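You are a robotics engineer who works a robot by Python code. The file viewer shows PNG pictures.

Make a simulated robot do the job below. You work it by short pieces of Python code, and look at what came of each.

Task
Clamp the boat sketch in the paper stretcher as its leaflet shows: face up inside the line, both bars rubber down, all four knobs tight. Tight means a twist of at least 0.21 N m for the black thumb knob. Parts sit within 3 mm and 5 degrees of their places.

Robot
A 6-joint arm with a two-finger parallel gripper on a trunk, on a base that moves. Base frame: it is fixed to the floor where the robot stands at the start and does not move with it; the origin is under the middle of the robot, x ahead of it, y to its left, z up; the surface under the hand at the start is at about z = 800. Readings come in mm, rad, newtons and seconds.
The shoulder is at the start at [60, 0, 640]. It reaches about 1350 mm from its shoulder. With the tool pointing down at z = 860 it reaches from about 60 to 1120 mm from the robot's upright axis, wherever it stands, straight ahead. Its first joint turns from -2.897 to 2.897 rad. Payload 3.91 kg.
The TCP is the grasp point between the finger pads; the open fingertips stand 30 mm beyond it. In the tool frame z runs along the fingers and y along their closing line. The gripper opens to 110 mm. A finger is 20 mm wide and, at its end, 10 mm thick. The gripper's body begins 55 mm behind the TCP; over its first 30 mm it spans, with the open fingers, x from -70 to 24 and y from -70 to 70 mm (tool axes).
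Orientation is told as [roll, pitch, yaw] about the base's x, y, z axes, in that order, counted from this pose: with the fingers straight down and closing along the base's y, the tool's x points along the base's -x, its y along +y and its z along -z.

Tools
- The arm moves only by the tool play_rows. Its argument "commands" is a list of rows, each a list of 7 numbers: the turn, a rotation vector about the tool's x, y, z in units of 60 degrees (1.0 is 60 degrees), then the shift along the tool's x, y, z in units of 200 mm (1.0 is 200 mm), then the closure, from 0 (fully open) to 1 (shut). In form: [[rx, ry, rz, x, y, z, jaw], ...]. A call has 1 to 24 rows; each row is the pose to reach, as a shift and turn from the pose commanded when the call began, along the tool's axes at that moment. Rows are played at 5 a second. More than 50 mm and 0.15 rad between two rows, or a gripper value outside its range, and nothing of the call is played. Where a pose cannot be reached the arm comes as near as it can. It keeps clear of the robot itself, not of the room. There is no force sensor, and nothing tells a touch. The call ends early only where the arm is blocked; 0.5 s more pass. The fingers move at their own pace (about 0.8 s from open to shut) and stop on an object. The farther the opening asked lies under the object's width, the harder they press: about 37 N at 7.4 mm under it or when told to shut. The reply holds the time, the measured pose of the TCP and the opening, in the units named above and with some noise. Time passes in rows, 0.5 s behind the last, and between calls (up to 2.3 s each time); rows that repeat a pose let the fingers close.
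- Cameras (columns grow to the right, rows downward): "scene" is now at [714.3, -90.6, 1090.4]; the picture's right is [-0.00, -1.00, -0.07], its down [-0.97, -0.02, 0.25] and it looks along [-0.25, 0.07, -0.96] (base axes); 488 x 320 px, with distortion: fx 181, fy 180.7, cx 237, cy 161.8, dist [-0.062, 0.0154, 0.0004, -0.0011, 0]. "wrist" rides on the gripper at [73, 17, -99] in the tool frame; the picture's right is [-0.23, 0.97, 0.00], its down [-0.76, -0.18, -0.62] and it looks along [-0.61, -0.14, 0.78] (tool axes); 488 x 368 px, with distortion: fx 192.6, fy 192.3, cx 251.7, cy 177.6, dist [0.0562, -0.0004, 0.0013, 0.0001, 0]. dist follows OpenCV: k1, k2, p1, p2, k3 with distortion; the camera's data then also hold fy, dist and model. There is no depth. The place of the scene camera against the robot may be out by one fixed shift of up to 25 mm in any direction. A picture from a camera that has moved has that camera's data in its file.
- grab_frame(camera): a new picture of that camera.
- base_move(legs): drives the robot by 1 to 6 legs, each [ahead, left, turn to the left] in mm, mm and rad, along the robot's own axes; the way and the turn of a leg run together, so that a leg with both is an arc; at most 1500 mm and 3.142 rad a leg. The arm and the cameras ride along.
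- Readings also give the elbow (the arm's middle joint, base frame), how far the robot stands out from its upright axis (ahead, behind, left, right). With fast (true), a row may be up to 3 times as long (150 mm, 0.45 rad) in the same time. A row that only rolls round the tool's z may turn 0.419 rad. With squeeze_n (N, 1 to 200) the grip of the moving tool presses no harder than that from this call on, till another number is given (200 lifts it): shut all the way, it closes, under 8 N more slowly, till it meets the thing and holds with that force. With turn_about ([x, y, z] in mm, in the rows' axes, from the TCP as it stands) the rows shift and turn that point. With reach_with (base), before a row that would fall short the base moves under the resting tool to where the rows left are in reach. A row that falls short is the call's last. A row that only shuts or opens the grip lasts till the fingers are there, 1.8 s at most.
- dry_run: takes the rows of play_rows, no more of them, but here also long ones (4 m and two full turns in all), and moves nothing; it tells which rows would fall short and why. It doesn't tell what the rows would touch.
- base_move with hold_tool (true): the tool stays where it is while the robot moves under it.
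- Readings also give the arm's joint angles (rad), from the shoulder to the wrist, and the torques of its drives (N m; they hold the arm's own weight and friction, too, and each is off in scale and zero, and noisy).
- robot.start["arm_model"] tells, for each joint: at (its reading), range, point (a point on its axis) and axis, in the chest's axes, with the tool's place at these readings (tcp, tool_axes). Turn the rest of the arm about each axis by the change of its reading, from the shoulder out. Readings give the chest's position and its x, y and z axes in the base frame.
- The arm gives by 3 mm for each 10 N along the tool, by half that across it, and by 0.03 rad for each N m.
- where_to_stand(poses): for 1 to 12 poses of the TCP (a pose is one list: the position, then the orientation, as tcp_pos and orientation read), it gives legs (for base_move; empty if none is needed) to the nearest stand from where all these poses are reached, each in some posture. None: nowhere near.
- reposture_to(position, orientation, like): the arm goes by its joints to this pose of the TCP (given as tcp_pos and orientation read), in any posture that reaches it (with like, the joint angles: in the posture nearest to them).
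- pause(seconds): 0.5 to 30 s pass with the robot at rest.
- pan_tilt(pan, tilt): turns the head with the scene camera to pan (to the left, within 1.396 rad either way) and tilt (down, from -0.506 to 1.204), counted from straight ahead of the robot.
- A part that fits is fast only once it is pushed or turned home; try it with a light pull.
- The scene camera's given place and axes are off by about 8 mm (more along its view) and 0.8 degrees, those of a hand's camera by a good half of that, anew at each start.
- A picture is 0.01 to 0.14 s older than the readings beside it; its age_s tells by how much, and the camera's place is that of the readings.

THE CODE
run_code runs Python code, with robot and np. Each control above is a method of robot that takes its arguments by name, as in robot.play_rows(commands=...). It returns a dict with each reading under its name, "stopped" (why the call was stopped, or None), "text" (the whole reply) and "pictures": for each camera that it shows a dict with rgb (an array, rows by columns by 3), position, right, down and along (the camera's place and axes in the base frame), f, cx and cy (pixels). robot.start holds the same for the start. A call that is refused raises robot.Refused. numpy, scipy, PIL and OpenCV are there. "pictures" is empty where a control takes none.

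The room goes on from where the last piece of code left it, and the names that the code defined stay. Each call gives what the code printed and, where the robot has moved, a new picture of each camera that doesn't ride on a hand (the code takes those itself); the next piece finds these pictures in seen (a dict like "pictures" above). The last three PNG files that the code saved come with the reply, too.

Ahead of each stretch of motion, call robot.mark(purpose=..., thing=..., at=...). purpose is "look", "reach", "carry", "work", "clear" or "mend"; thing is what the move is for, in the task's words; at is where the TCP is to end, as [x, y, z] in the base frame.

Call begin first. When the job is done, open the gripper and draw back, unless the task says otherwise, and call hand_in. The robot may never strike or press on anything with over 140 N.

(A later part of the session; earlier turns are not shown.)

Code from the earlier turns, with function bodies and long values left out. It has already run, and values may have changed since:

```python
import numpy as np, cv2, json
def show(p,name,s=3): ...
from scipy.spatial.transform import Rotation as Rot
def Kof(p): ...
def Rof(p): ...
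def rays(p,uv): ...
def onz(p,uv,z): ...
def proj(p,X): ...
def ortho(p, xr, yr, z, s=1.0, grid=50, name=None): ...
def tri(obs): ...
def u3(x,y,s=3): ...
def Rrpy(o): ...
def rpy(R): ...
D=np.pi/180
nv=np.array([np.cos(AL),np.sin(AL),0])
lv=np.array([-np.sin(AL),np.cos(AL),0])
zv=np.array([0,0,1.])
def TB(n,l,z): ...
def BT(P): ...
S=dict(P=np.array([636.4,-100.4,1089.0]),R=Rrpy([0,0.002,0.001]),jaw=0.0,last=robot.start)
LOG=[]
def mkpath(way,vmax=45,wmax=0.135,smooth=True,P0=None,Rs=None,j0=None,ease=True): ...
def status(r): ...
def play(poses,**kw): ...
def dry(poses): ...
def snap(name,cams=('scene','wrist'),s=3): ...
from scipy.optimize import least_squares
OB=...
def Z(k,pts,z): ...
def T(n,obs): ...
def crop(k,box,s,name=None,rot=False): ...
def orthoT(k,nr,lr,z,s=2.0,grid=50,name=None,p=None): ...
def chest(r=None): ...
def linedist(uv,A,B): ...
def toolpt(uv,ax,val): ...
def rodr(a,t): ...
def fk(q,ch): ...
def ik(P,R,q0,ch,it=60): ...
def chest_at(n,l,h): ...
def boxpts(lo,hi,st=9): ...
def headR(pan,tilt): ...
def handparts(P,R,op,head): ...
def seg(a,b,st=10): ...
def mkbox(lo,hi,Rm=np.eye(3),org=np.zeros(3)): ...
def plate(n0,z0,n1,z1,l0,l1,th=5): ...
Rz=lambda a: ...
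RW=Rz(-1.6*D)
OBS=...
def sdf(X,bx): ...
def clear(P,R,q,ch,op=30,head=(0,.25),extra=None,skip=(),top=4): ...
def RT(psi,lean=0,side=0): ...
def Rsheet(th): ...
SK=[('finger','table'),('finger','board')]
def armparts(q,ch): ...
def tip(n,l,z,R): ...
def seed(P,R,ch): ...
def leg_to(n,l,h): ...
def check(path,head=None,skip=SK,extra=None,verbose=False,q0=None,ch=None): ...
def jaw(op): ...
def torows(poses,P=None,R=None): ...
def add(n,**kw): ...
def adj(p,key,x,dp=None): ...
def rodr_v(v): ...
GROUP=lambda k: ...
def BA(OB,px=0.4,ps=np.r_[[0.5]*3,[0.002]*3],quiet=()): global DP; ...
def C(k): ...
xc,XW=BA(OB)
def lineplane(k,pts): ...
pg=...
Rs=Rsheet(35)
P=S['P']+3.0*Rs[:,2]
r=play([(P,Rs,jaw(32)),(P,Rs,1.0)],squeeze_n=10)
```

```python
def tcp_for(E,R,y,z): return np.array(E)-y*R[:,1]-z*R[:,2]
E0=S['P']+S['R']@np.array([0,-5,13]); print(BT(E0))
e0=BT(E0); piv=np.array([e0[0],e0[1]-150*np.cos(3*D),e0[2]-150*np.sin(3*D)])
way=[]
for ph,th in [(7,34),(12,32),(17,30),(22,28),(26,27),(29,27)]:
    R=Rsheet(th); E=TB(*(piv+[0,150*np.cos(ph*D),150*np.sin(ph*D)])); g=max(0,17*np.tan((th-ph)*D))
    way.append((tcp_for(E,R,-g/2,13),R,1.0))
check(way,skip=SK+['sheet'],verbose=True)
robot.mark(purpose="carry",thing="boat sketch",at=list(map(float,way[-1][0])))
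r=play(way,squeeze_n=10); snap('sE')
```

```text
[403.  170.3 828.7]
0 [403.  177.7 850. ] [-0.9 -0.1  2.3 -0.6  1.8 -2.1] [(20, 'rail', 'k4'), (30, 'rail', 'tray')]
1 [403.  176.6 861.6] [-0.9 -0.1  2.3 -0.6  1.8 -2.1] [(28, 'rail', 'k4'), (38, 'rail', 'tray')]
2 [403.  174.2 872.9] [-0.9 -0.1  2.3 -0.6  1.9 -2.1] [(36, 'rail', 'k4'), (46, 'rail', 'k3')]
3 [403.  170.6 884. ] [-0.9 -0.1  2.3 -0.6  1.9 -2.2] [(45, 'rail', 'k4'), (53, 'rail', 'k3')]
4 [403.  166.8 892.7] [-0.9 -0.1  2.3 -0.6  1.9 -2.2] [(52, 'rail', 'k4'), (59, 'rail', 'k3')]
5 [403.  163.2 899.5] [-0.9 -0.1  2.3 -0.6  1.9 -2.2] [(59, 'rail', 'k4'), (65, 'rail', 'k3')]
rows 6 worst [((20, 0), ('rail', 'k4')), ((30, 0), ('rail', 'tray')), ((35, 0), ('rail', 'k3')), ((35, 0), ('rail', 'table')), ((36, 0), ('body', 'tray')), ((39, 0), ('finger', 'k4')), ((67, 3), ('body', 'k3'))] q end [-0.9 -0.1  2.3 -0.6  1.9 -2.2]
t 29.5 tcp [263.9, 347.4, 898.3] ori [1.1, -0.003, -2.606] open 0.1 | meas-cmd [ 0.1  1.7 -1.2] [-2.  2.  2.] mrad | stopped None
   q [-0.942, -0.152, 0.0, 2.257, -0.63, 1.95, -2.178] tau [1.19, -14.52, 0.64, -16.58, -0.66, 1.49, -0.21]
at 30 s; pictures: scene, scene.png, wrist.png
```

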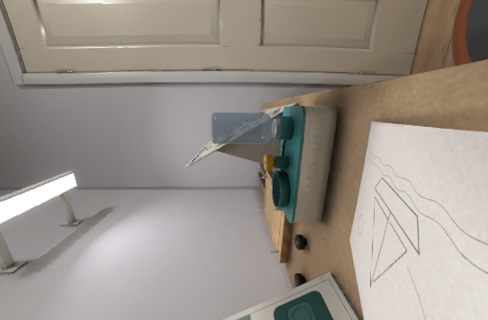

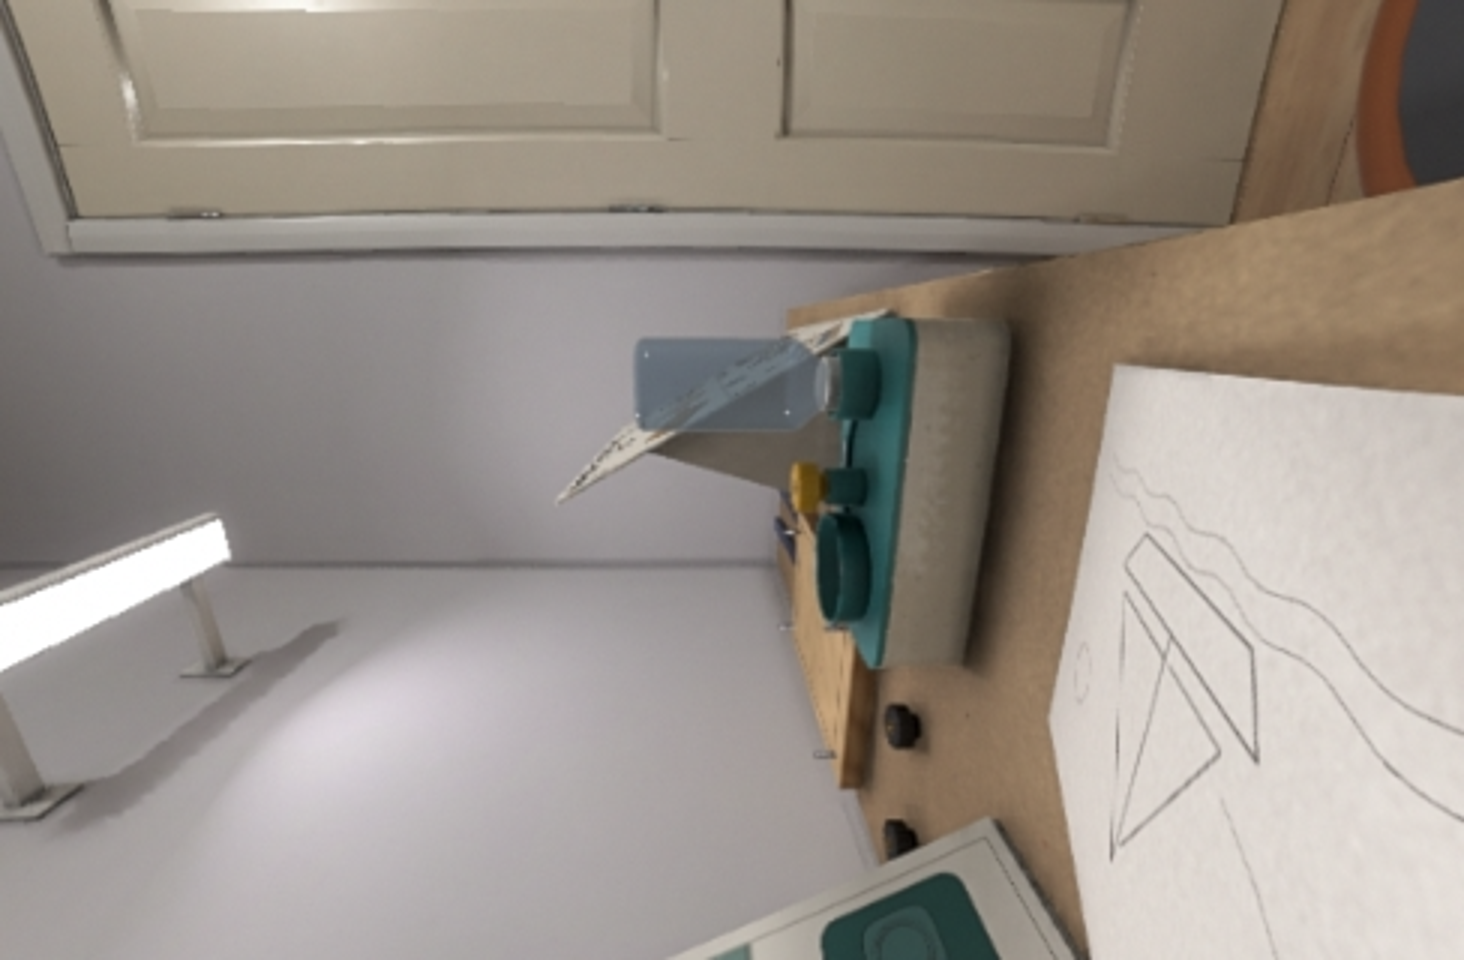

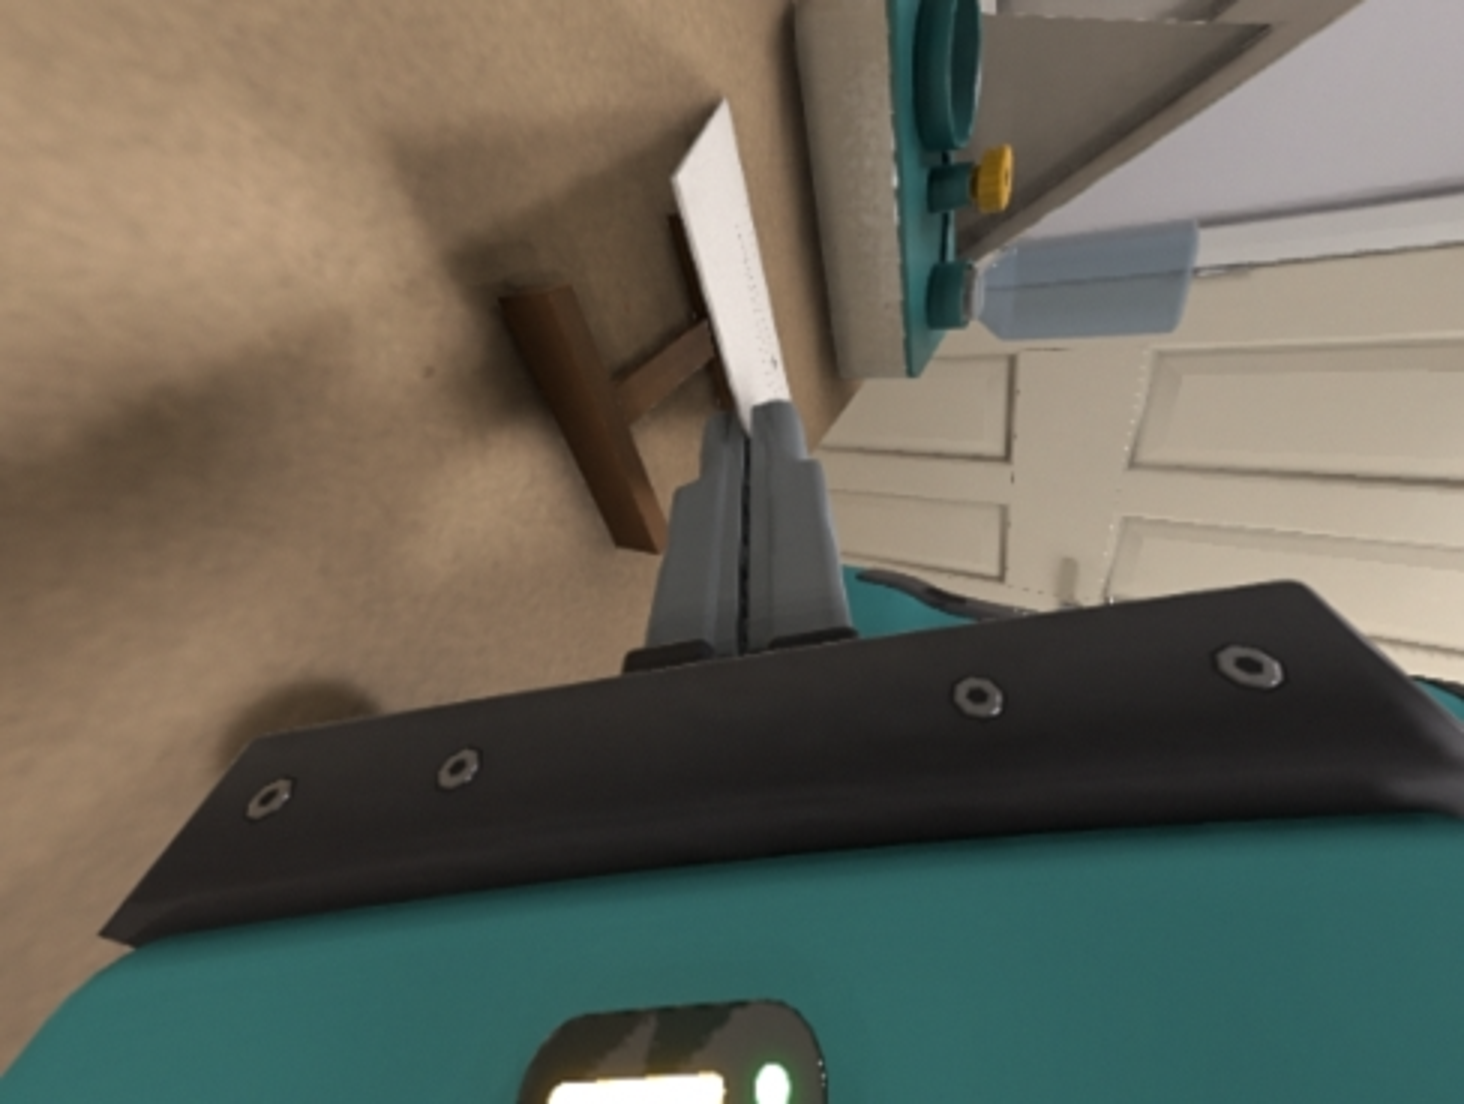

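```python
SN=['pFR','pNR','pFL','pNL','mast','sailR','sailL','hullL']
ctr=np.mean([XW[n] for n in SN[:4]],0); ex=(XW['pNL']+XW['pFL']-XW['pNR']-XW['pFR']); ex[2]=0; ex/=np.linalg.norm(ex); ey=np.cross(ex,zv)
# sheet frame: u along n, v along l
SH={n:np.array([(XW[n]-ctr)@ey,(XW[n]-ctr)@ex,0]) for n in SN}; print(SH)
def fitpose(model,obs,P0,R0_):
    def res(v):
        R=rodr_v(v[3:])@R0_; return np.concatenate([proj(C(k),P0+v[:3]+R@model[n])[0]-u3(*uv) for k,n,uv in obs])
    s=least_squares(res,np.zeros(6),x_scale=[1,1,1,.01,.01,.01]); print('resid',s.fun.reshape(-1,2).T); return P0+s.x[:3],rodr_v(s.x[3:])@R0_
def cur():
    r=S['last']; return np.array(r['tcp_pos'],float),Rrpy(r['orientation'])
Pm,Rm=cur(); Rinit=np.c_[Rm[:,0],-Rm[:,2],Rm[:,1]]
Psh,Rsh=fitpose(SH,[('sE_s','pNR',(1115,365)),('sE_s','pFR',(1048,718)),('sE_s','mast',(1112,860)),('sE_s','sailR',(1126,593)),('sE_s','sailL',(1220,752)),('sE_s','hullL',(1258,763)),('sE_w','pFR',(725,99)),('sE_w','pFL',(673,178))],Pm+Rm@[-15,0,113],Rinit)
shP=Rm.T@(Psh-Pm); shR=Rm.T@Rsh; print('in tool',shP,Rot.from_matrix(Rinit.T@Rsh).as_rotvec()/D)
for n in SN[:4]: print(n,shP+shR@SH[n],BT(Psh+Rsh@SH[n]))
Lc=np.array([XW[n] for n in ('lFR','lNR','lNL','lFL')]); print('line',BT(Lc.mean(0)),np.degrees(np.arctan2(*(BT(Lc[0]+Lc[1]-Lc[2]-Lc[3])[:2]*[-1,-1]))))
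T('lamp foot',dict(sB_s=(118,685),sC_s=(35,714),sE_s=(213,668)))
```

```text
{'pFR': array([  74.5, -101. ,    0. ]), 'pNR': array([ -74.5, -100.6,    0. ]), 'pFL': array([ 74.6, 100.4,   0. ]), 'pNL': array([-74.6, 101.2,   0. ]), 'mast': array([46.2, -0.6,  0. ]), 'sailR': array([-12.1, -38.2,   0. ]), 'sailL': array([-11.8,  31.8,   0. ]), 'hullL': array([-18.2,  42.1,   0. ])}
resid [[-0.2  0.4 -0.3 -0.4  0.3  0.2 -0.3  0.1]
 [-0.9  0.5  0.2 -0.6  0.2 -0.3 -0.8 -0.2]]
in tool [-16.4  -0.7 112.6] [0.2 0.2 0.5]
pFR [ 59.   -1.2 213. ] [462.9 -24.5 800.4]
pNR [-90.   -0.8 213.9] [314.  -25.7 800.8]
pFL [57.3 -0.6 11.6] [461.3 154.7 892.3]
pNL [-92.   -0.2  12.1] [312.  153.9 892.9]
line [ 604.  -357.5  822.7] 1.761780456708534
lamp foot nlz [ 754.1 -508.7 1649.1] [0.2, 0.7, 0.9]
at 30 s; pictures: none, as the robot has not moved
```

```python
SHP=boxpts([-74.6,-101,-0.5],[74.6,101,0.5],8)
def sheet_extra(P,R): return dict(sheet=((SHP@shR.T+shP)@R.T+P,0))
del OBS['sheet']; OBS['rest']=mkbox([335,20,800],[440,135,821])
GAM=-1.8*D; LC=TB(604,-357.5,822.7)
def board_axes(): return Rz(GAM)@nv,Rz(GAM)@lv
def sheet_tool(th,h=0.0,dn=0,dl=0):
    n_,l_=board_axes(); v=l_*np.cos(th*D)+zv*np.sin(th*D); Rd=np.c_[n_,v,np.cross(n_,v)]
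    cen=LC-(100.8-dl)*l_+dn*n_+(0.6+h)*zv+100.8*v; R=Rd@shR.T; return cen-R@shP,R
Pf,Rf=sheet_tool(50,25); print(BT(Pf))
pc=mkpath([(TB(415,165,975),Rsheet(34),1),(TB(465,100,1075),Rsheet(43),1),(TB(520,-90,1110),Rz(-1*D)@Rsheet(48),1),(TB(598,-265,1085),Rf,1),(Pf,Rf,1,30)],vmax=42)
Q=check(pc,extra=sheet_extra,verbose=True); dry(pc);
```

```text
[ 622.6 -322.1 1012. ]
0 [408.9 166.9 941.6] [-0.9 -0.2  2.2 -0.6  2.  -2.2] [(27, 'sheet', 'rest'), (31, 'sheet', 'table')]
1 [415.9 164.4 979.5] [-0.9 -0.2  2.1 -0.6  2.  -2.3] [(48, 'sheet', 'rest'), (58, 'sheet', 'table')]
2 [ 428.6  150.9 1017.4] [-0.8 -0.2  2.1 -0.6  2.  -2.4] [(64, 'sheet', 'fount'), (71, 'sheet', 'cup')]
3 [ 446.5  127.4 1052.1] [-0.8 -0.3  2.  -0.7  2.  -2.5] [(56, 'sheet', 'cup'), (62, 'sheet', 'bottle')]
4 [ 464.3  101.2 1074.4] [-0.7 -0.3  2.  -0.7  2.  -2.6] [(42, 'sheet', 'bottle'), (46, 'sheet', 'cup')]
5 [ 478.    71.3 1086. ] [-0.6 -0.3  1.9 -0.7  1.9 -2.7] [(22, 'sheet', 'bottle'), (39, 'sheet', 'cup')]
6 [ 488.7   33.6 1095.8] [-0.5 -0.3  1.9 -0.7  1.9 -2.8] [(25, 'sheet', 'bottle'), (45, 'sheet', 'cup')]
7 [ 498.2   -8.4 1103.4] [-0.4 -0.3  1.9 -0.7  1.8 -2.9] [(34, 'sheet', 'bottle'), (50, 'sheet', 'cup')]
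8 [ 508.2  -51.1 1108.3] [-0.3 -0.3  1.9 -0.7  1.7 -2.9] [(44, 'sheet', 'bottle'), (54, 'sheet', 'cup')]
  row 9 IK/limit True [-0.2 -0.3  1.9 -0.7  1.7 -3. ]
9 [ 520.4  -91.1 1110. ] [-0.2 -0.3  1.9 -0.7  1.7 -3. ] [(51, 'sheet', 'leaf1'), (56, 'sheet', 'bottle')]
  row 10 IK/limit True [-0.1 -0.3  1.9 -0.7  1.6 -3.1]
10 [ 536.4 -130.8 1108.5] [-0.1 -0.3  1.9 -0.7  1.6 -3.1] [(45, 'sheet', 'leaf1'), (78, 'sheet', 'bottle')]
  row 11 IK/limit True [ 0.  -0.3  1.9 -0.7  1.5 -3.2]
11 [ 554.9 -172.3 1104.6] [ 0.  -0.3  1.9 -0.7  1.5 -3.2] [(41, 'sheet', 'leaf1'), (68, 'sheet', 'ribL')]
  row 12 IK/limit True [ 0.1 -0.2  1.8 -0.7  1.5 -3.2]
12 [ 573.3 -211.8 1098.6] [ 0.1 -0.2  1.8 -0.7  1.5 -3.2] [(43, 'sheet', 'leaf1'), (75, 'head', 'leaf1')]
  row 13 IK/limit True [ 0.2 -0.2  1.8 -0.7  1.4 -3.2]
13 [ 589.4 -246.  1091. ] [ 0.2 -0.2  1.8 -0.7  1.4 -3.2] [(57, 'sheet', 'leaf1'), (59, 'wcam', 'wall')]
  row 14 IK/limit True [ 0.2 -0.2  1.8 -0.7  1.4 -3.3]
14 [ 600.9 -271.7 1081.9] [ 0.2 -0.2  1.8 -0.7  1.4 -3.3] [(46, 'wcam', 'wall'), (69, 'sheet', 'leaf1')]
  row 15 IK/limit True [ 0.3 -0.1  1.8 -0.7  1.3 -3.3]
15 [ 610.  -292.6 1064.8] [ 0.3 -0.1  1.8 -0.7  1.3 -3.3] [(37, 'wcam', 'wall'), (72, 'head', 'leaf1')]
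  row 16 IK/limit True [ 0.3 -0.1  1.8 -0.7  1.3 -3.3]
16 [ 617.4 -309.9 1040.3] [ 0.3 -0.1  1.8 -0.7  1.3 -3.3] [(29, 'wcam', 'wall'), (54, 'sheet', 'board')]
  row 17 IK/limit True [ 0.3 -0.1  1.9 -0.7  1.2 -3.2]
17 [ 622.6 -322.1 1012. ] [ 0.3 -0.1  1.9 -0.7  1.2 -3.2] [(23, 'wcam', 'wall'), (25, 'sheet', 'board')]
rows 18 worst [((22, 5), ('sheet', 'bottle')), ((23, 17), ('wcam', 'wall')), ((25, 17), ('sheet', 'board')), ((27, 0), ('sheet', 'rest')), ((31, 0), ('sheet', 'table')), ((39, 5), ('sheet', 'cup')), ((41, 11), ('sheet', 'leaf1'))] q end [ 0.3 -0.1  1.9 -0.7  1.2 -3.2]
would fall short: row 3, 4, 5, 6, 7, 8, 9, 10, 11, 12, 13, 14, 15, 16, 17, 18 (row 3: the arm would meet the robot's body; short by 5.0 mm and 0.0 rad; another posture of the arm reaches the last pose; with reach_with the robot looks for a place from which the rows are in reach)
at 30 s; pictures: scene
```

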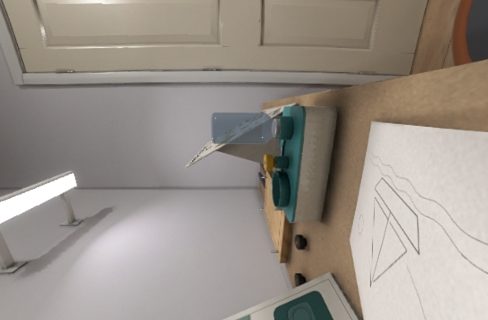

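```python
np.set_printoptions(precision=2,suppress=True,linewidth=200)
SHIFT=185
Pmid=TB(600,-315+SHIFT,1085)
pc=mkpath([(TB(418,160,975),Rz(6*D)@Rsheet(41),1),(TB(470,120,1070),Rz(10*D)@Rsheet(54),1),(TB(535,10,1105),Rz(4*D)@Rsheet(55),1),(Pmid,Rf,1)],vmax=42)
Q=check(pc,extra=sheet_extra,verbose=True); dry(pc)
h=S['last']['robot x, y, heading'][2]; lft=np.array([-np.sin(h),np.cos(h),0]); ch0=chest(); ch1=(np.array(ch0[0])-SHIFT*lft,ch0[1])
for f in (0.25,0.5,0.75,1): print(f,clear(Pmid-f*SHIFT*lft,Rf,Q[-1],(np.array(ch0[0])-f*SHIFT*lft,ch0[1]),op=0,head=(.45,.25),extra=sheet_extra(Pmid-f*SHIFT*lft,Rf)))
P0_,_=sheet_tool(50,0)
check(mkpath([(Pf,Rf,1),(P0_,Rf,1),(tip(621,-272,841,Rf),Rf,jaw(30))],P0=Pmid-SHIFT*lft,Rs=Rf),ch=ch1,q0=Q[-1],verbose=True);
```

```text
0 [408.73 163.95 937.36] [-0.92 -0.21  2.2  -0.63  1.92 -2.28] [(15, 'sheet', 'rest'), (17, 'sheet', 'table')]
1 [417.63 160.21 973.58] [-0.89 -0.26  2.13 -0.62  1.88 -2.39] [(22, 'sheet', 'rest'), (33, 'sheet', 'table')]
2 [ 431.05  151.03 1011.41] [-0.84 -0.29  2.06 -0.61  1.87 -2.5 ] [(42, 'sheet', 'rest'), (54, 'sheet', 'leaf2')]
3 [ 450.84  135.81 1047.82] [-0.76 -0.31  1.99 -0.59  1.84 -2.62] [(48, 'sheet', 'leaf2'), (67, 'sheet', 'rest')]
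4 [ 472.32  117.9  1071.81] [-0.67 -0.31  1.93 -0.57  1.8  -2.73] [(36, 'sheet', 'leaf2'), (67, 'sheet', 'fount')]
5 [ 492.98   90.51 1087.31] [-0.58 -0.3   1.9  -0.58  1.79 -2.79] [(29, 'sheet', 'leaf2'), (47, 'sheet', 'cup')]
6 [ 512.92   53.72 1099.27] [-0.48 -0.3   1.87 -0.59  1.76 -2.86] [(26, 'sheet', 'leaf2'), (28, 'sheet', 'cup')]
7 [ 532.04   15.63 1104.88] [-0.37 -0.29  1.85 -0.59  1.73 -2.93] [(31, 'sheet', 'cup'), (42, 'sheet', 'leaf2')]
8 [ 550.29  -19.62 1104.53] [-0.29 -0.27  1.84 -0.62  1.69 -2.98] [(33, 'sheet', 'cup'), (55, 'sheet', 'leaf2')]
  row 9 IK/limit True [-0.21 -0.24  1.83 -0.65  1.66 -3.01]
9 [ 567.69  -55.61 1101.96] [-0.21 -0.24  1.83 -0.65  1.66 -3.01] [(33, 'sheet', 'cup'), (66, 'sheet', 'leaf2')]
  row 10 IK/limit True [-0.13 -0.22  1.82 -0.67  1.61 -3.04]
10 [ 584.26  -92.42 1095.91] [-0.13 -0.22  1.82 -0.67  1.61 -3.04] [(51, 'sheet', 'cup'), (69, 'wcam', 'wall')]
  row 11 IK/limit True [-0.05 -0.19  1.82 -0.7   1.56 -3.06]
11 [ 600. -130. 1085.] [-0.05 -0.19  1.82 -0.7   1.56 -3.06] [(51, 'wcam', 'wall'), (68, 'rail', 'leaf2')]
rows 12 worst [((15, 0), ('sheet', 'rest')), ((17, 0), ('sheet', 'table')), ((26, 6), ('sheet', 'leaf2')), ((28, 6), ('sheet', 'cup')), ((51, 11), ('wcam', 'wall')), ((60, 0), ('sheet', 'fount')), ((67, 6), ('sheet', 'bottle'))] q end [-0.05 -0.19  1.82 -0.7   1.56 -3.06]
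would fall short: row 11, 12 (row 11: joint 6 at its end (1 is at the shoulder); short by 22.0 mm and 0.017 rad; another posture of the arm reaches the last pose; with reach_with the robot looks for a place from which the rows are in reach)
0.25 [(51, 'wcam', 'wall'), (80, 'body', 'leaf2'), (81, 'sheet', 'leaf1'), (87, 'rail', 'leaf2')]
0.5 [(51, 'wcam', 'wall'), (66, 'sheet', 'leaf1'), (78, 'head', 'leaf1'), (87, 'sheet', 'ribL')]
0.75 [(52, 'wcam', 'wall'), (64, 'sheet', 'leaf1'), (69, 'head', 'leaf1'), (89, 'wrist', 'wall')]
1 [(52, 'wcam', 'wall'), (63, 'sheet', 'leaf1'), (68, 'head', 'leaf1'), (89, 'wrist', 'wall')]
  row 0 IK/limit True [-0.04 -0.15  1.86 -0.7   1.5  -3.02]
0 [ 615.25 -320.23 1047.99] [-0.04 -0.15  1.86 -0.7   1.5  -3.02] [(31, 'wcam', 'wall'), (67, 'wrist', 'wall')]
1 [ 622.56 -322.1  1008.99] [-0.04 -0.13  1.91 -0.71  1.45 -2.98] [(23, 'wcam', 'wall'), (60, 'wrist', 'wall')]
2 [ 622.55 -320.7   969.25] [-0.04 -0.12  1.98 -0.71  1.39 -2.93] [(23, 'wcam', 'wall'), (59, 'wrist', 'wall')]
3 [ 622.43 -308.64  931.91] [-0.07 -0.11  2.03 -0.72  1.35 -2.86] [(24, 'wcam', 'wall'), (59, 'wrist', 'wall')]
4 [ 622.2  -285.46  896.57] [-0.11 -0.09  2.08 -0.72  1.33 -2.78] [(25, 'wcam', 'wall'), (53, 'wrist', 'leaf2')]
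5 [ 621.88 -252.67  863.92] [-0.17 -0.06  2.12 -0.71  1.32 -2.69] [(18, 'wrist', 'leaf2'), (26, 'head', 'cup')]
rows 6 worst [((18, 5), ('wrist', 'leaf2')), ((23, 1), ('wcam', 'wall')), ((26, 5), ('head', 'cup')), ((39, 5), ('flange', 'leaf2')), ((40, 5), ('fore', 'leaf2')), ((41, 5), ('head', 'fount')), ((59, 2), ('wrist', 'wall'))] q end [-0.17 -0.06  2.12 -0.71  1.32 -2.69]
at 30 s; pictures: scene
```

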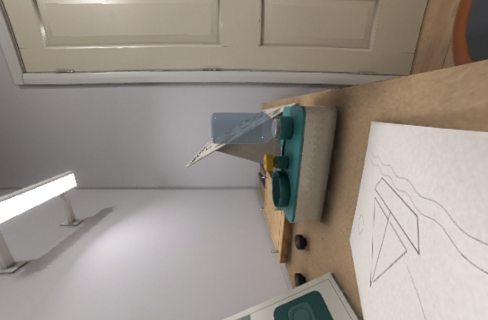

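```python
SHIFT=205
Rmid=Rz(-8*D)@Rf
Pmid=TB(590,-312+SHIFT,1085)
pc=mkpath([(TB(416,160,980),Rz(5*D)@Rsheet(40),1),(TB(462,122,1075),Rz(7*D)@Rsheet(53),1),(TB(525,15,1110),Rz(-3*D)@Rsheet(54),1),(Pmid,Rmid,1)],vmax=40)
Q=check(pc,extra=sheet_extra); print(Q[:,5].max(),Q[:,6].min()); r=dry(pc)
ch1=(np.array(ch0[0])-SHIFT*lft,ch0[1])
for f in (0.25,0.5,0.75,1): print(f,clear(Pmid-f*SHIFT*lft,Rmid,Q[-1],(np.array(ch0[0])-f*SHIFT*lft,ch0[1]),op=0,head=(.45,.25),extra=sheet_extra(Pmid-f*SHIFT*lft,Rmid)))
if 'every row is in reach' in r['text']:
    robot.mark(purpose="carry",thing="boat sketch",at=list(map(float,Pf)))
    r=play(pc,squeeze_n=25); snap('sF'); print(r['stands out'])
```

```text
rows 12 worst [((18, 0), ('sheet', 'rest')), ((21, 0), ('sheet', 'table')), ((34, 10), ('sheet', 'cup')), ((46, 6), ('sheet', 'leaf2')), ((51, 11), ('wcam', 'wall')), ((52, 6), ('sheet', 'bottle')), ((59, 0), ('sheet', 'fount'))] q end [-0.1  -0.17  1.81 -0.68  1.68 -2.92]
1.9349456997695285 -2.9166409434643876
would fall short: row 7, 8, 9, 10, 11 (row 7: the arm would meet the robot's body; short by 43.0 mm and 0.052 rad; another posture of the arm reaches the last pose; with reach_with the robot looks for a place from which the rows are in reach)
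0.25 [(51, 'wcam', 'wall'), (74, 'body', 'leaf2'), (79, 'rail', 'leaf2'), (80, 'wrist', 'wall')]
0.5 [(51, 'wcam', 'wall'), (60, 'sheet', 'leaf1'), (63, 'sheet', 'ribL'), (81, 'wrist', 'wall')]
0.75 [(51, 'wcam', 'wall'), (52, 'sheet', 'leaf1'), (62, 'head', 'leaf1'), (70, 'sheet', 'ribL')]
1 [(50, 'sheet', 'leaf1'), (51, 'wcam', 'wall'), (61, 'head', 'leaf1'), (81, 'wrist', 'wall')]
at 30 s; pictures: scene
```

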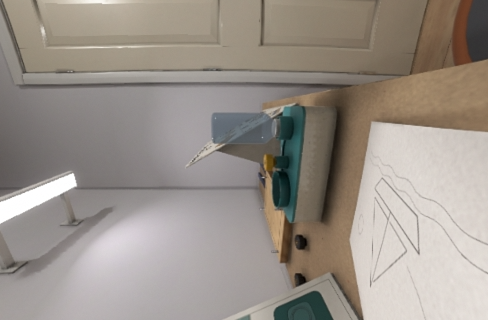

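```python
Rmid=Rz(-8*D)@Rsheet(57)
Pmid=TB(595,-312+SHIFT,1088)
pc=mkpath([(TB(418,160,982),Rz(6*D)@Rsheet(42),1),(TB(470,120,1080),Rz(9*D)@Rsheet(57),1),(TB(535,10,1118),Rz(-1*D)@Rsheet(60),1),(Pmid,Rmid,1)],vmax=40)
Q=check(pc,extra=sheet_extra); print(Q[:,5],Q[:,6]); r=dry(pc)
for f in (0.25,0.5,0.75,1): print(f,clear(Pmid-f*SHIFT*lft,Rmid,Q[-1],(np.array(ch0[0])-f*SHIFT*lft,ch0[1]),op=0,head=(.45,.25),extra=sheet_extra(Pmid-f*SHIFT*lft,Rmid)))
if 'every row is in reach' in r['text']:
    robot.mark(purpose="carry",thing="boat sketch",at=list(map(float,Pf)))
    r=play(pc,squeeze_n=25); snap('sF'); print(r['stands out'])
```

```text
rows 12 worst [((16, 0), ('sheet', 'rest')), ((19, 0), ('sheet', 'table')), ((23, 10), ('sheet', 'cup')), ((32, 6), ('sheet', 'leaf2')), ((46, 11), ('sheet', 'fount')), ((50, 11), ('wcam', 'wall')), ((66, 7), ('sheet', 'bottle'))] q end [-0.06 -0.18  1.78 -0.57  1.63 -2.99]
[1.92 1.89 1.87 1.85 1.81 1.8  1.79 1.77 1.75 1.72 1.68 1.63] [-2.28 -2.39 -2.49 -2.6  -2.71 -2.77 -2.82 -2.88 -2.92 -2.95 -2.98 -2.99]
every row is in reach
0.25 [(51, 'wcam', 'wall'), (69, 'sheet', 'cup'), (73, 'sheet', 'fount'), (84, 'rail', 'leaf2')]
0.5 [(51, 'wcam', 'wall'), (67, 'sheet', 'leaf1'), (71, 'sheet', 'ribL'), (84, 'wrist', 'wall')]
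0.75 [(51, 'wcam', 'wall'), (58, 'sheet', 'leaf1'), (66, 'head', 'leaf1'), (68, 'sheet', 'ribL')]
1 [(51, 'wcam', 'wall'), (56, 'sheet', 'leaf1'), (65, 'head', 'leaf1'), (85, 'sheet', 'board')]
t 33.1 tcp [562.1, 213.1, 1085.7] ori [0.576, 0.003, -2.749] open 0.1 | meas-cmd [-4.5  2.3 -2.3] [ 1. -3. -2.] mrad | stopped None
   q [-0.068, -0.19, 0.0, 1.791, -0.567, 1.637, -2.974] tau [1.02, -14.52, 0.01, -19.47, -1.01, 0.51, -0.12]
[637.0, 305.0, 305.0, 305.0]
at 33 s; pictures: scene, scene.png, wrist.png
```

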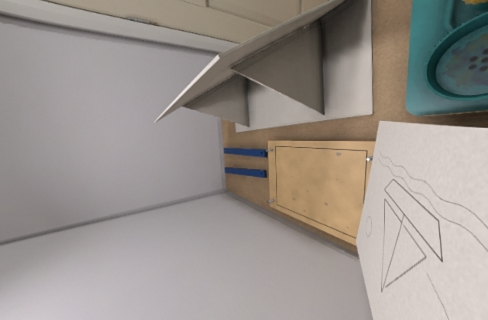

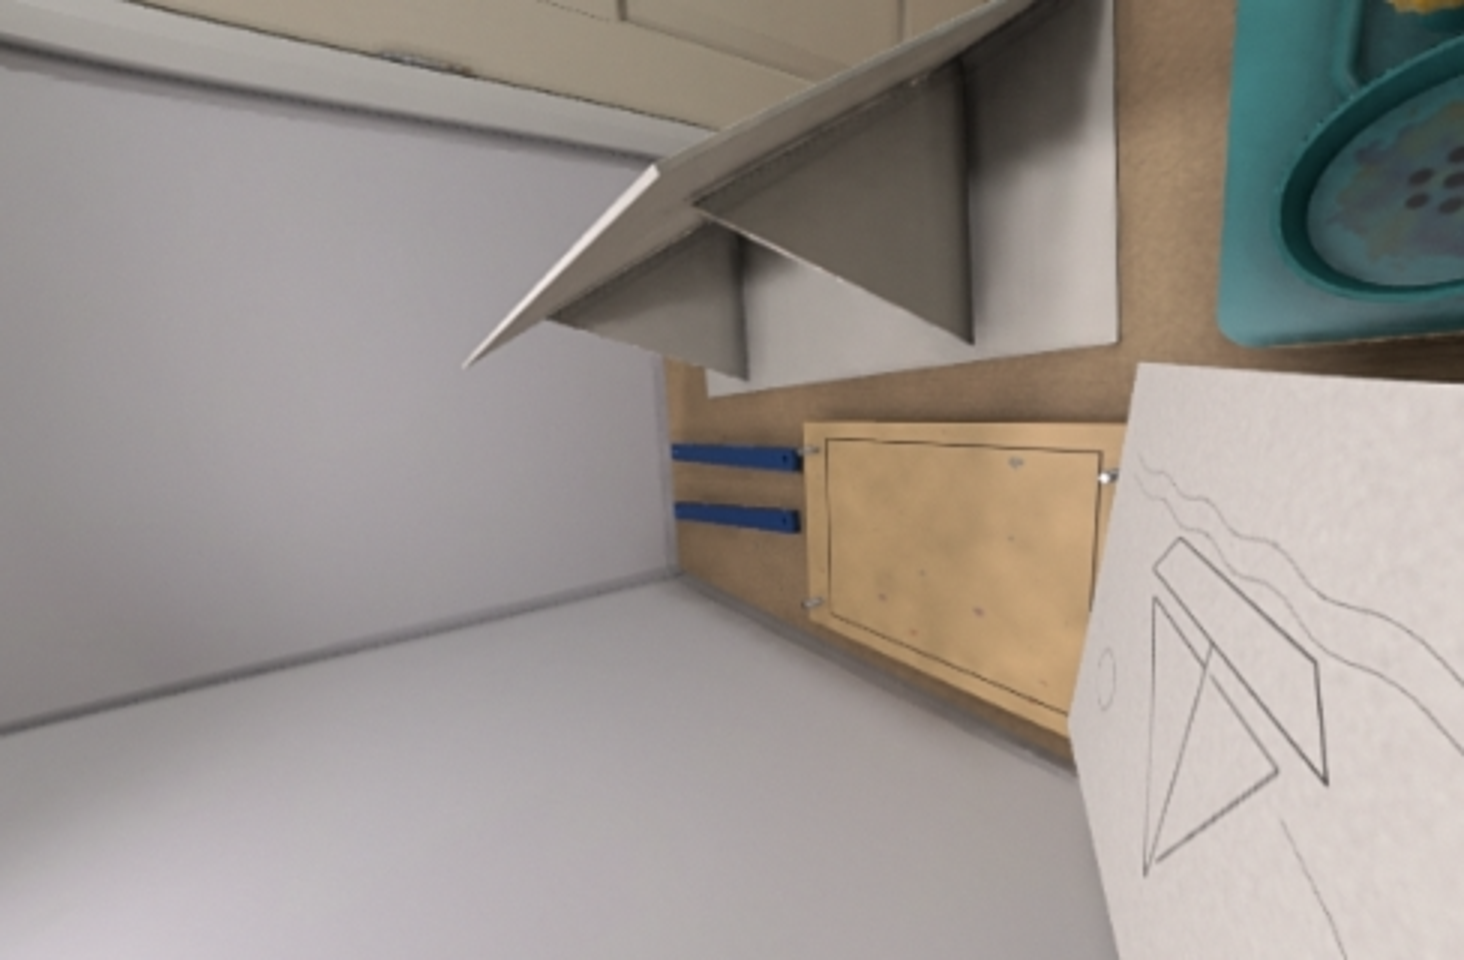

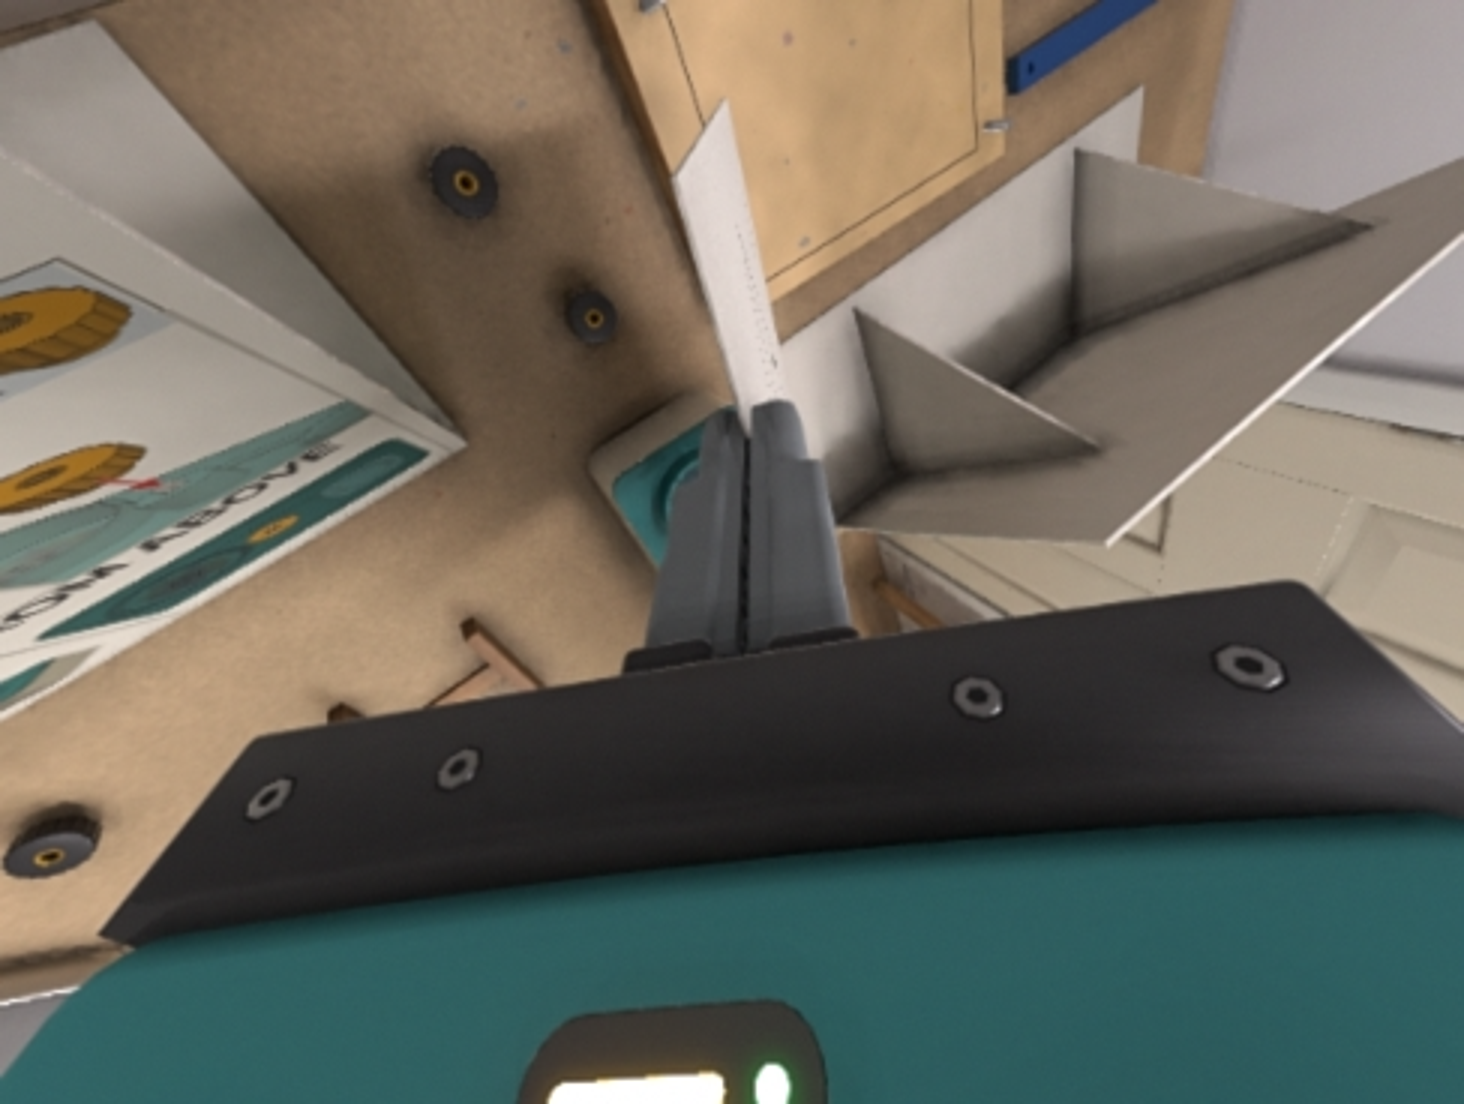

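```python
WCAM=boxpts([45,-8,-130],[100,42,-90])
def drive(leg,hold=False):
    a=np.array(S['last']['robot x, y, heading'])
    r=robot.base_move(legs=[leg],hold_tool=hold); LOG.append(r); b=np.array(r['robot x, y, heading'])
    if not hold:
        Rd=Rz(b[2]-a[2]); S['P']=Rd@(S['P']-[a[0],a[1],0])+[b[0],b[1],0]; S['R']=Rd@S['R']
    status(r); print('base',BT([b[0],b[1],0]),b[2]/D,r['stands out']); return r
robot.mark(purpose="carry",thing="boat sketch",at=list(map(float,Pf)))
r=drive([0,-SHIFT,0]); snap('sG')
```

```text
t 34.9 tcp [661.0, 33.7, 1086.7] ori [0.575, 0.002, -2.748] open 0.1 | meas-cmd [-4.3 -0.4 -1.3] [ 2. -1.  1.] mrad | stopped None
   q [-0.068, -0.19, 0.0, 1.791, -0.567, 1.637, -2.974] tau [0.98, -14.73, 0.13, -19.07, -0.96, 0.51, -0.17]
base [  57.45 -210.69    0.  ] 28.762481315567324 [637.0, 305.0, 305.0, 305.0]
at 35 s; pictures: scene, scene.png, wrist.png
```

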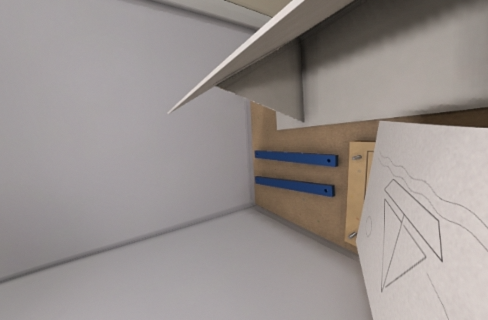

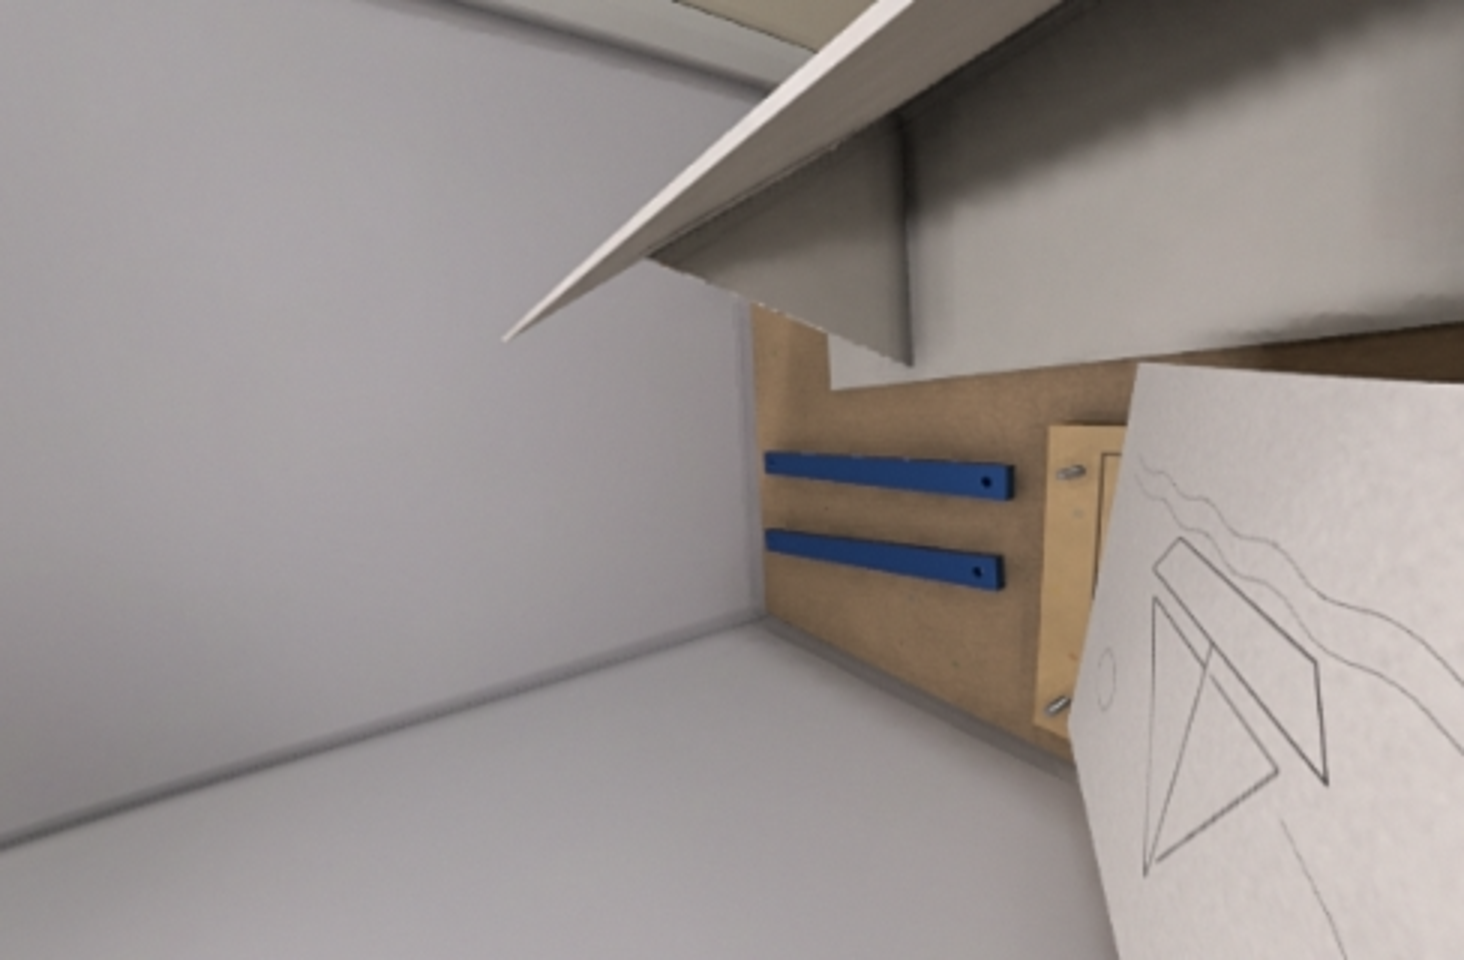

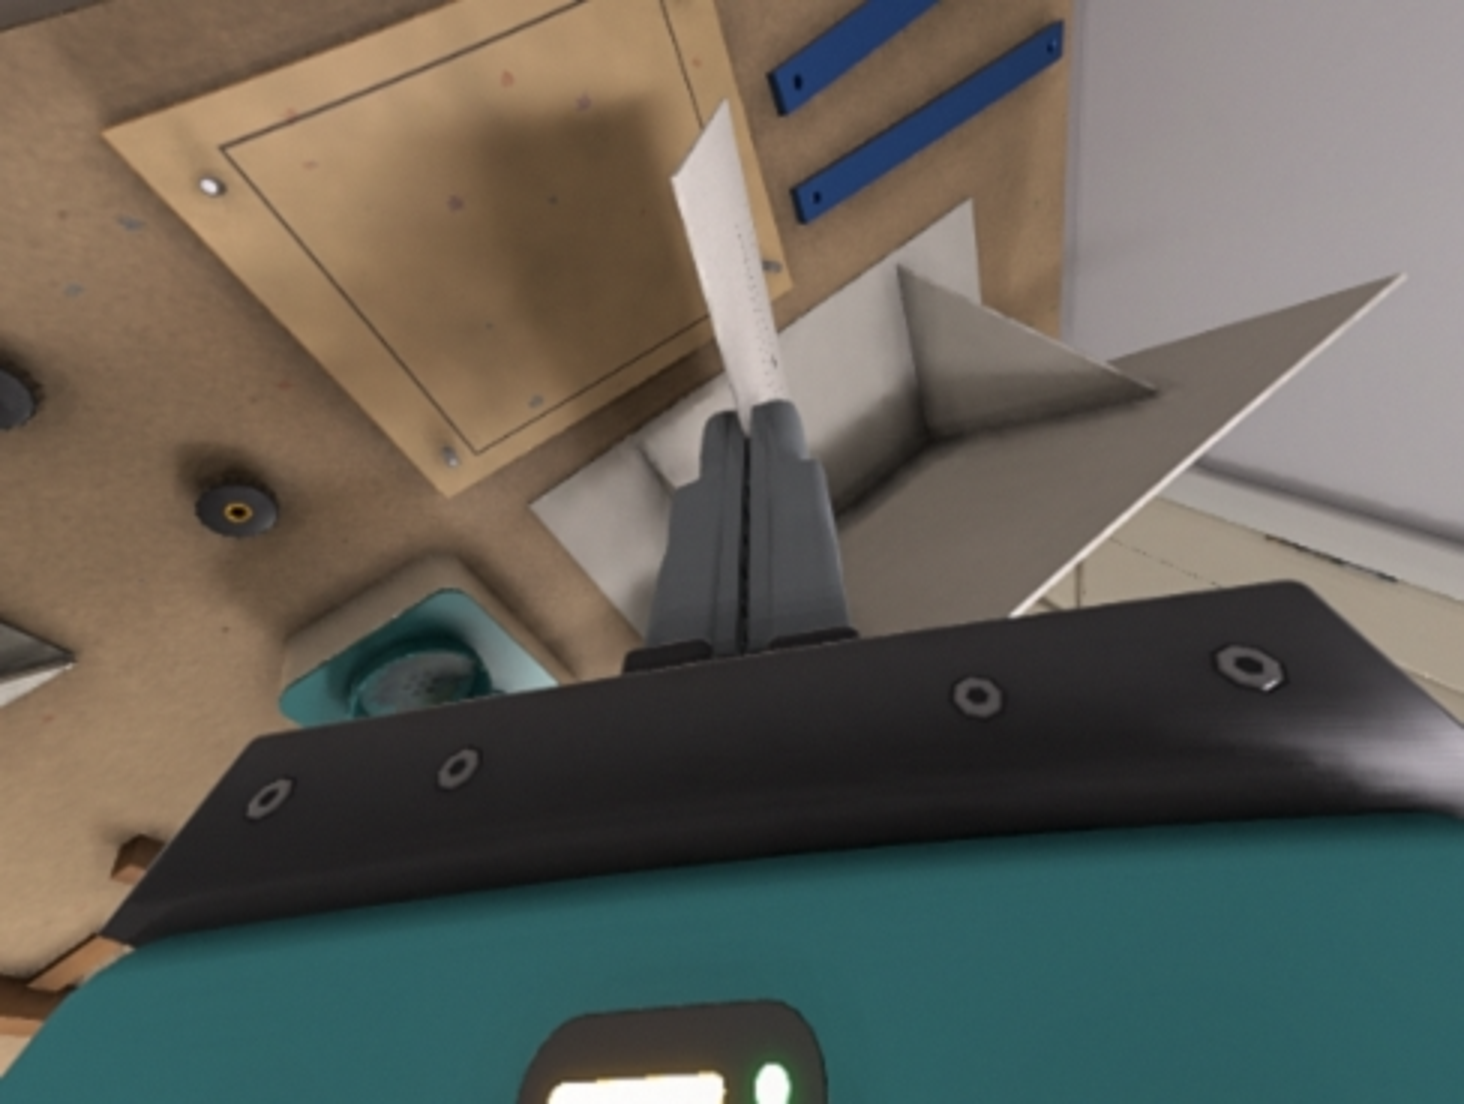

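```python
add('lFR',sF_s=(832,614)); add('lNR',sF_s=(827,439),sF_w=(976,148),sG_s=(1103,454)); add('lNL',sF_s=(1101,452),sG_w=(477,453)); add('lFL',sG_w=(222,149))
add('bNR',sF_s=(804,423),sF_w=(1004,153),sG_s=(1049,426),sG_w=(793,287)); add('bFL',sG_w=(103,134)); add('bNL',sG_w=(447,497)); add('bFR',sG_s=(1034,722))
add('spot',sF_s=(1016,463),sF_w=(804,241),sG_w=(536,401)); add('spot2',sF_s=(978,611),sF_w=(788,38),sG_w=(456,203))
add('h1',sG_s=(986,482),sG_w=(817,197),sF_w=(1031,68)); add('h3',sG_s=(978,572),sG_w=(797,81)); add('h2',sG_w=(1051,46))
add('k1',sF_w=(466,182)); add('k2',sF_w=(593,317),sG_w=(238,512))
add('LTR',sF_s=(464,368),sG_s=(503,341),sG_w=(1405,275)); add('LTL',sF_w=(1109,545))
add('L2BR',sF_w=(467,443),sG_w=(75,660))
add('ribfoot',sF_s=(748,379),sF_w=(1077,149),sG_s=(912,365),sG_w=(898,264))
add('sNL',p0_s=(438,576),p1_s=(823,561),sF_s=(1104,478),sG_w=(451,460))
add('sFL',p0_s=(290,357),p1_s=(731,355),sG_w=(209,186),p0_w=(1211,251))
add('sNR',p0_s=(820,372),p1_s=(1368,393),p2_s=(91,519),sG_s=(1060,473),sF_w=(1005,126))
add('sFR',p0_s=(679,90),p1_s=(1198,52),sG_s=(1050,711))
np.set_printoptions(precision=1,suppress=True,linewidth=200)
xc,XW=BA(OB,quiet=('kTL','kBL','kBR','cross','cross1','mast','sailR','sailL','hullL','pFR','pNR','pFL','pNL'))
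A=[];b=[]
for k,pts in [('leaf2_s',[(1218,0),(1128,185)]),('sA_s',[(222,958),(400,860),(565,773)]),('sB_s',[(150,581),(400,567),(690,551)]),('sF_s',[(0,735),(350,650)]),('sG_s',[(0,850),(400,728)])]:
    o,d=lineplane(k,pts)
    for di in d: nrm=np.array([-di[1],di[0]]); nrm/=np.linalg.norm(nrm); A.append(nrm); b.append(nrm@o[:2])
cor=np.linalg.lstsq(np.array(A),np.array(b),rcond=None)[0]; print('room corner',cor,np.array(A)@cor-b)
print('table far edge',Z('sG_s',[(765,617),(900,684),(1068,765)],800),Z('sG_w',[(0,33),(125,0)],800))
```

```text
cost 70.0 w [-3.2 -1.1  2.5] [ 7.9  3.2 -1.7] s [ -2.9   0.7 -14.1] [ 6.5 -3.  -0.2] tool [-0.3  0.4 -1.6] base [ -7.2 -10.7 -10.3]
  pose l [ 0.1  0.2 -0. ] [-0.7  2.   0.2]
  pose p [-0.1 -0.2 -0.2] [ 0.2 -0.7  0.5]
  pose sA [ 0.  -0.1  0.2] [ 0.4  0.  -0.7]
  pose sB [-0.2 -0.  -0.2] [ 0.4 -0.9  0.3]
  pose sF [-0.1  0.1 -0.2] [-0.   0.  -0.7]
  pose sG [ 0.2 -0.   0.7] [-0.1  0.1 -0.7]
lFR [ 676.3 -461.5  821.4] {}
lNR [ 524.5 -456.6  823.3] {}
lNL [ 530.6 -253.   822.5] {}
lFL [ 681.5 -257.2  823.2] {}
bNR [ 509.7 -484.   822.9] {}
bFL [ 695.9 -230.1  823.3] {'p0_w': np.float64(0.8), 'sB_s': np.float64(0.7)}
bNL [ 516.9 -224.   821.3] {'p1_s': np.float64(0.9)}
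bFR [ 687.8 -488.5  825.2] {}
spot [ 538.  -297.6  822.9] {}
spot2 [ 635.1 -322.1  823. ] {}
h1 [ 546.2 -529.6  809.7] {}
h2 [ 543.8 -754.8  809.1] {}
h3 [ 607.4 -536.4  808.3] {}
h4 [ 624.6 -765.2  803.1] {}
ribfoot [ 466.7 -592.6  801.4] {'p2_s': np.float64(0.8)}
LTR [ 437.1 -675.7 1064.2] {'sF_s': np.float64(0.8)}
LBR [ 284.8 -676.2  806.5] {}
LBL [ 281.9 -256.8  806.2] {}
TC [ 252.6 -781.5  798.9] {'leaf_w': np.float64(1.0)}
yel [ 391.9 -145.6  892.9] {}
L2TR [ 689.6  -48.3 1062.9] {}
L2BR [538.5 -46.1 803.3] {}
k3 [471.9 239.8 816. ] {}
k2 [ 565.4 -149.4  817.2] {}
k1 [ 646.9 -127.7  816.3] {}
LTL [ 433.1 -255.9 1064.2] {'sA_s': np.float64(1.0), 'sB_s': np.float64(1.1), 'sF_w': np.float64(0.7)}
sNL [ 541.3 -243.   841.5] {'sG_w': np.float64(0.8)}
sFL [ 673.1 -245.8  839.6] {'p0_s': np.float64(0.8)}
sNR [ 533.7 -467.4  843.3] {'sF_w': np.float64(1.7), 'sG_s': np.float64(0.8)}
sFR [ 667.8 -472.4  838.9] {}
room corner [ 728.3 -826.3] [-0.8  0.6  2.8  3.8  0.7 -0.7  0.4 -0.8 -2.4  0.2 -2.  -2. ]
table far edge [[ 717.2 -797.4  800. ]
 [ 721.1 -611.7  800. ]
 [ 722.9 -479.4  800. ]] [[ 727.1 -226.1  800. ]
 [ 725.4 -265.   800. ]]
at 35 s; pictures: none, as the robot has not moved
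```

```python
np.set_printoptions(precision=2,suppress=True,linewidth=200)
def sync(): S['P'],S['R']=cur()
sync()
GAM=-1.66*D; LC=TB(603.2,-357.1,822.7)
Pf,Rf=sheet_tool(50,10)
pd=mkpath([((S['P']+Pf)/2+[0,0,0],Rz(-4*D)@Rsheet(52),1),(Pf,Rf,1)],vmax=25)
Q=check(pd,extra=sheet_extra); print(Q[:,5],Q[:,6]); r=dry(pd)
if 'every row is in reach' in r['text']:
    robot.mark(purpose="carry",thing="boat sketch",at=list(map(float,Pf)))
    r=play(pd); snap('sH'); print(r['stands out'])
```

```text
rows 4 worst [((10, 3), ('sheet', 'board')), ((19, 3), ('wcam', 'wall')), ((33, 3), ('sheet', 'table')), ((59, 1), ('head', 'leaf1')), ((60, 3), ('wrist', 'wall')), ((64, 0), ('sheet', 'leaf1')), ((64, 3), ('sheet', 'wall'))] q end [-0.08 -0.13  1.93 -0.7   1.45 -2.93]
[1.59 1.54 1.49 1.45] [-2.97 -2.96 -2.95 -2.93]
every row is in reach
t 36.3 tcp [698.8, 38.8, 995.9] ori [0.7, -0.004, -2.646] open 0.1 | meas-cmd [-0.  -0.8 -1.1] [ 1. -0. -2.] mrad | stopped None
   q [-0.08, -0.138, 0.0, 1.936, -0.702, 1.456, -2.93] tau [1.05, -18.05, 0.1, -18.98, -1.02, 0.56, -0.11]
[669.0, 305.0, 305.0, 305.0]
at 36 s; pictures: scene, scene.png, wrist.png
```

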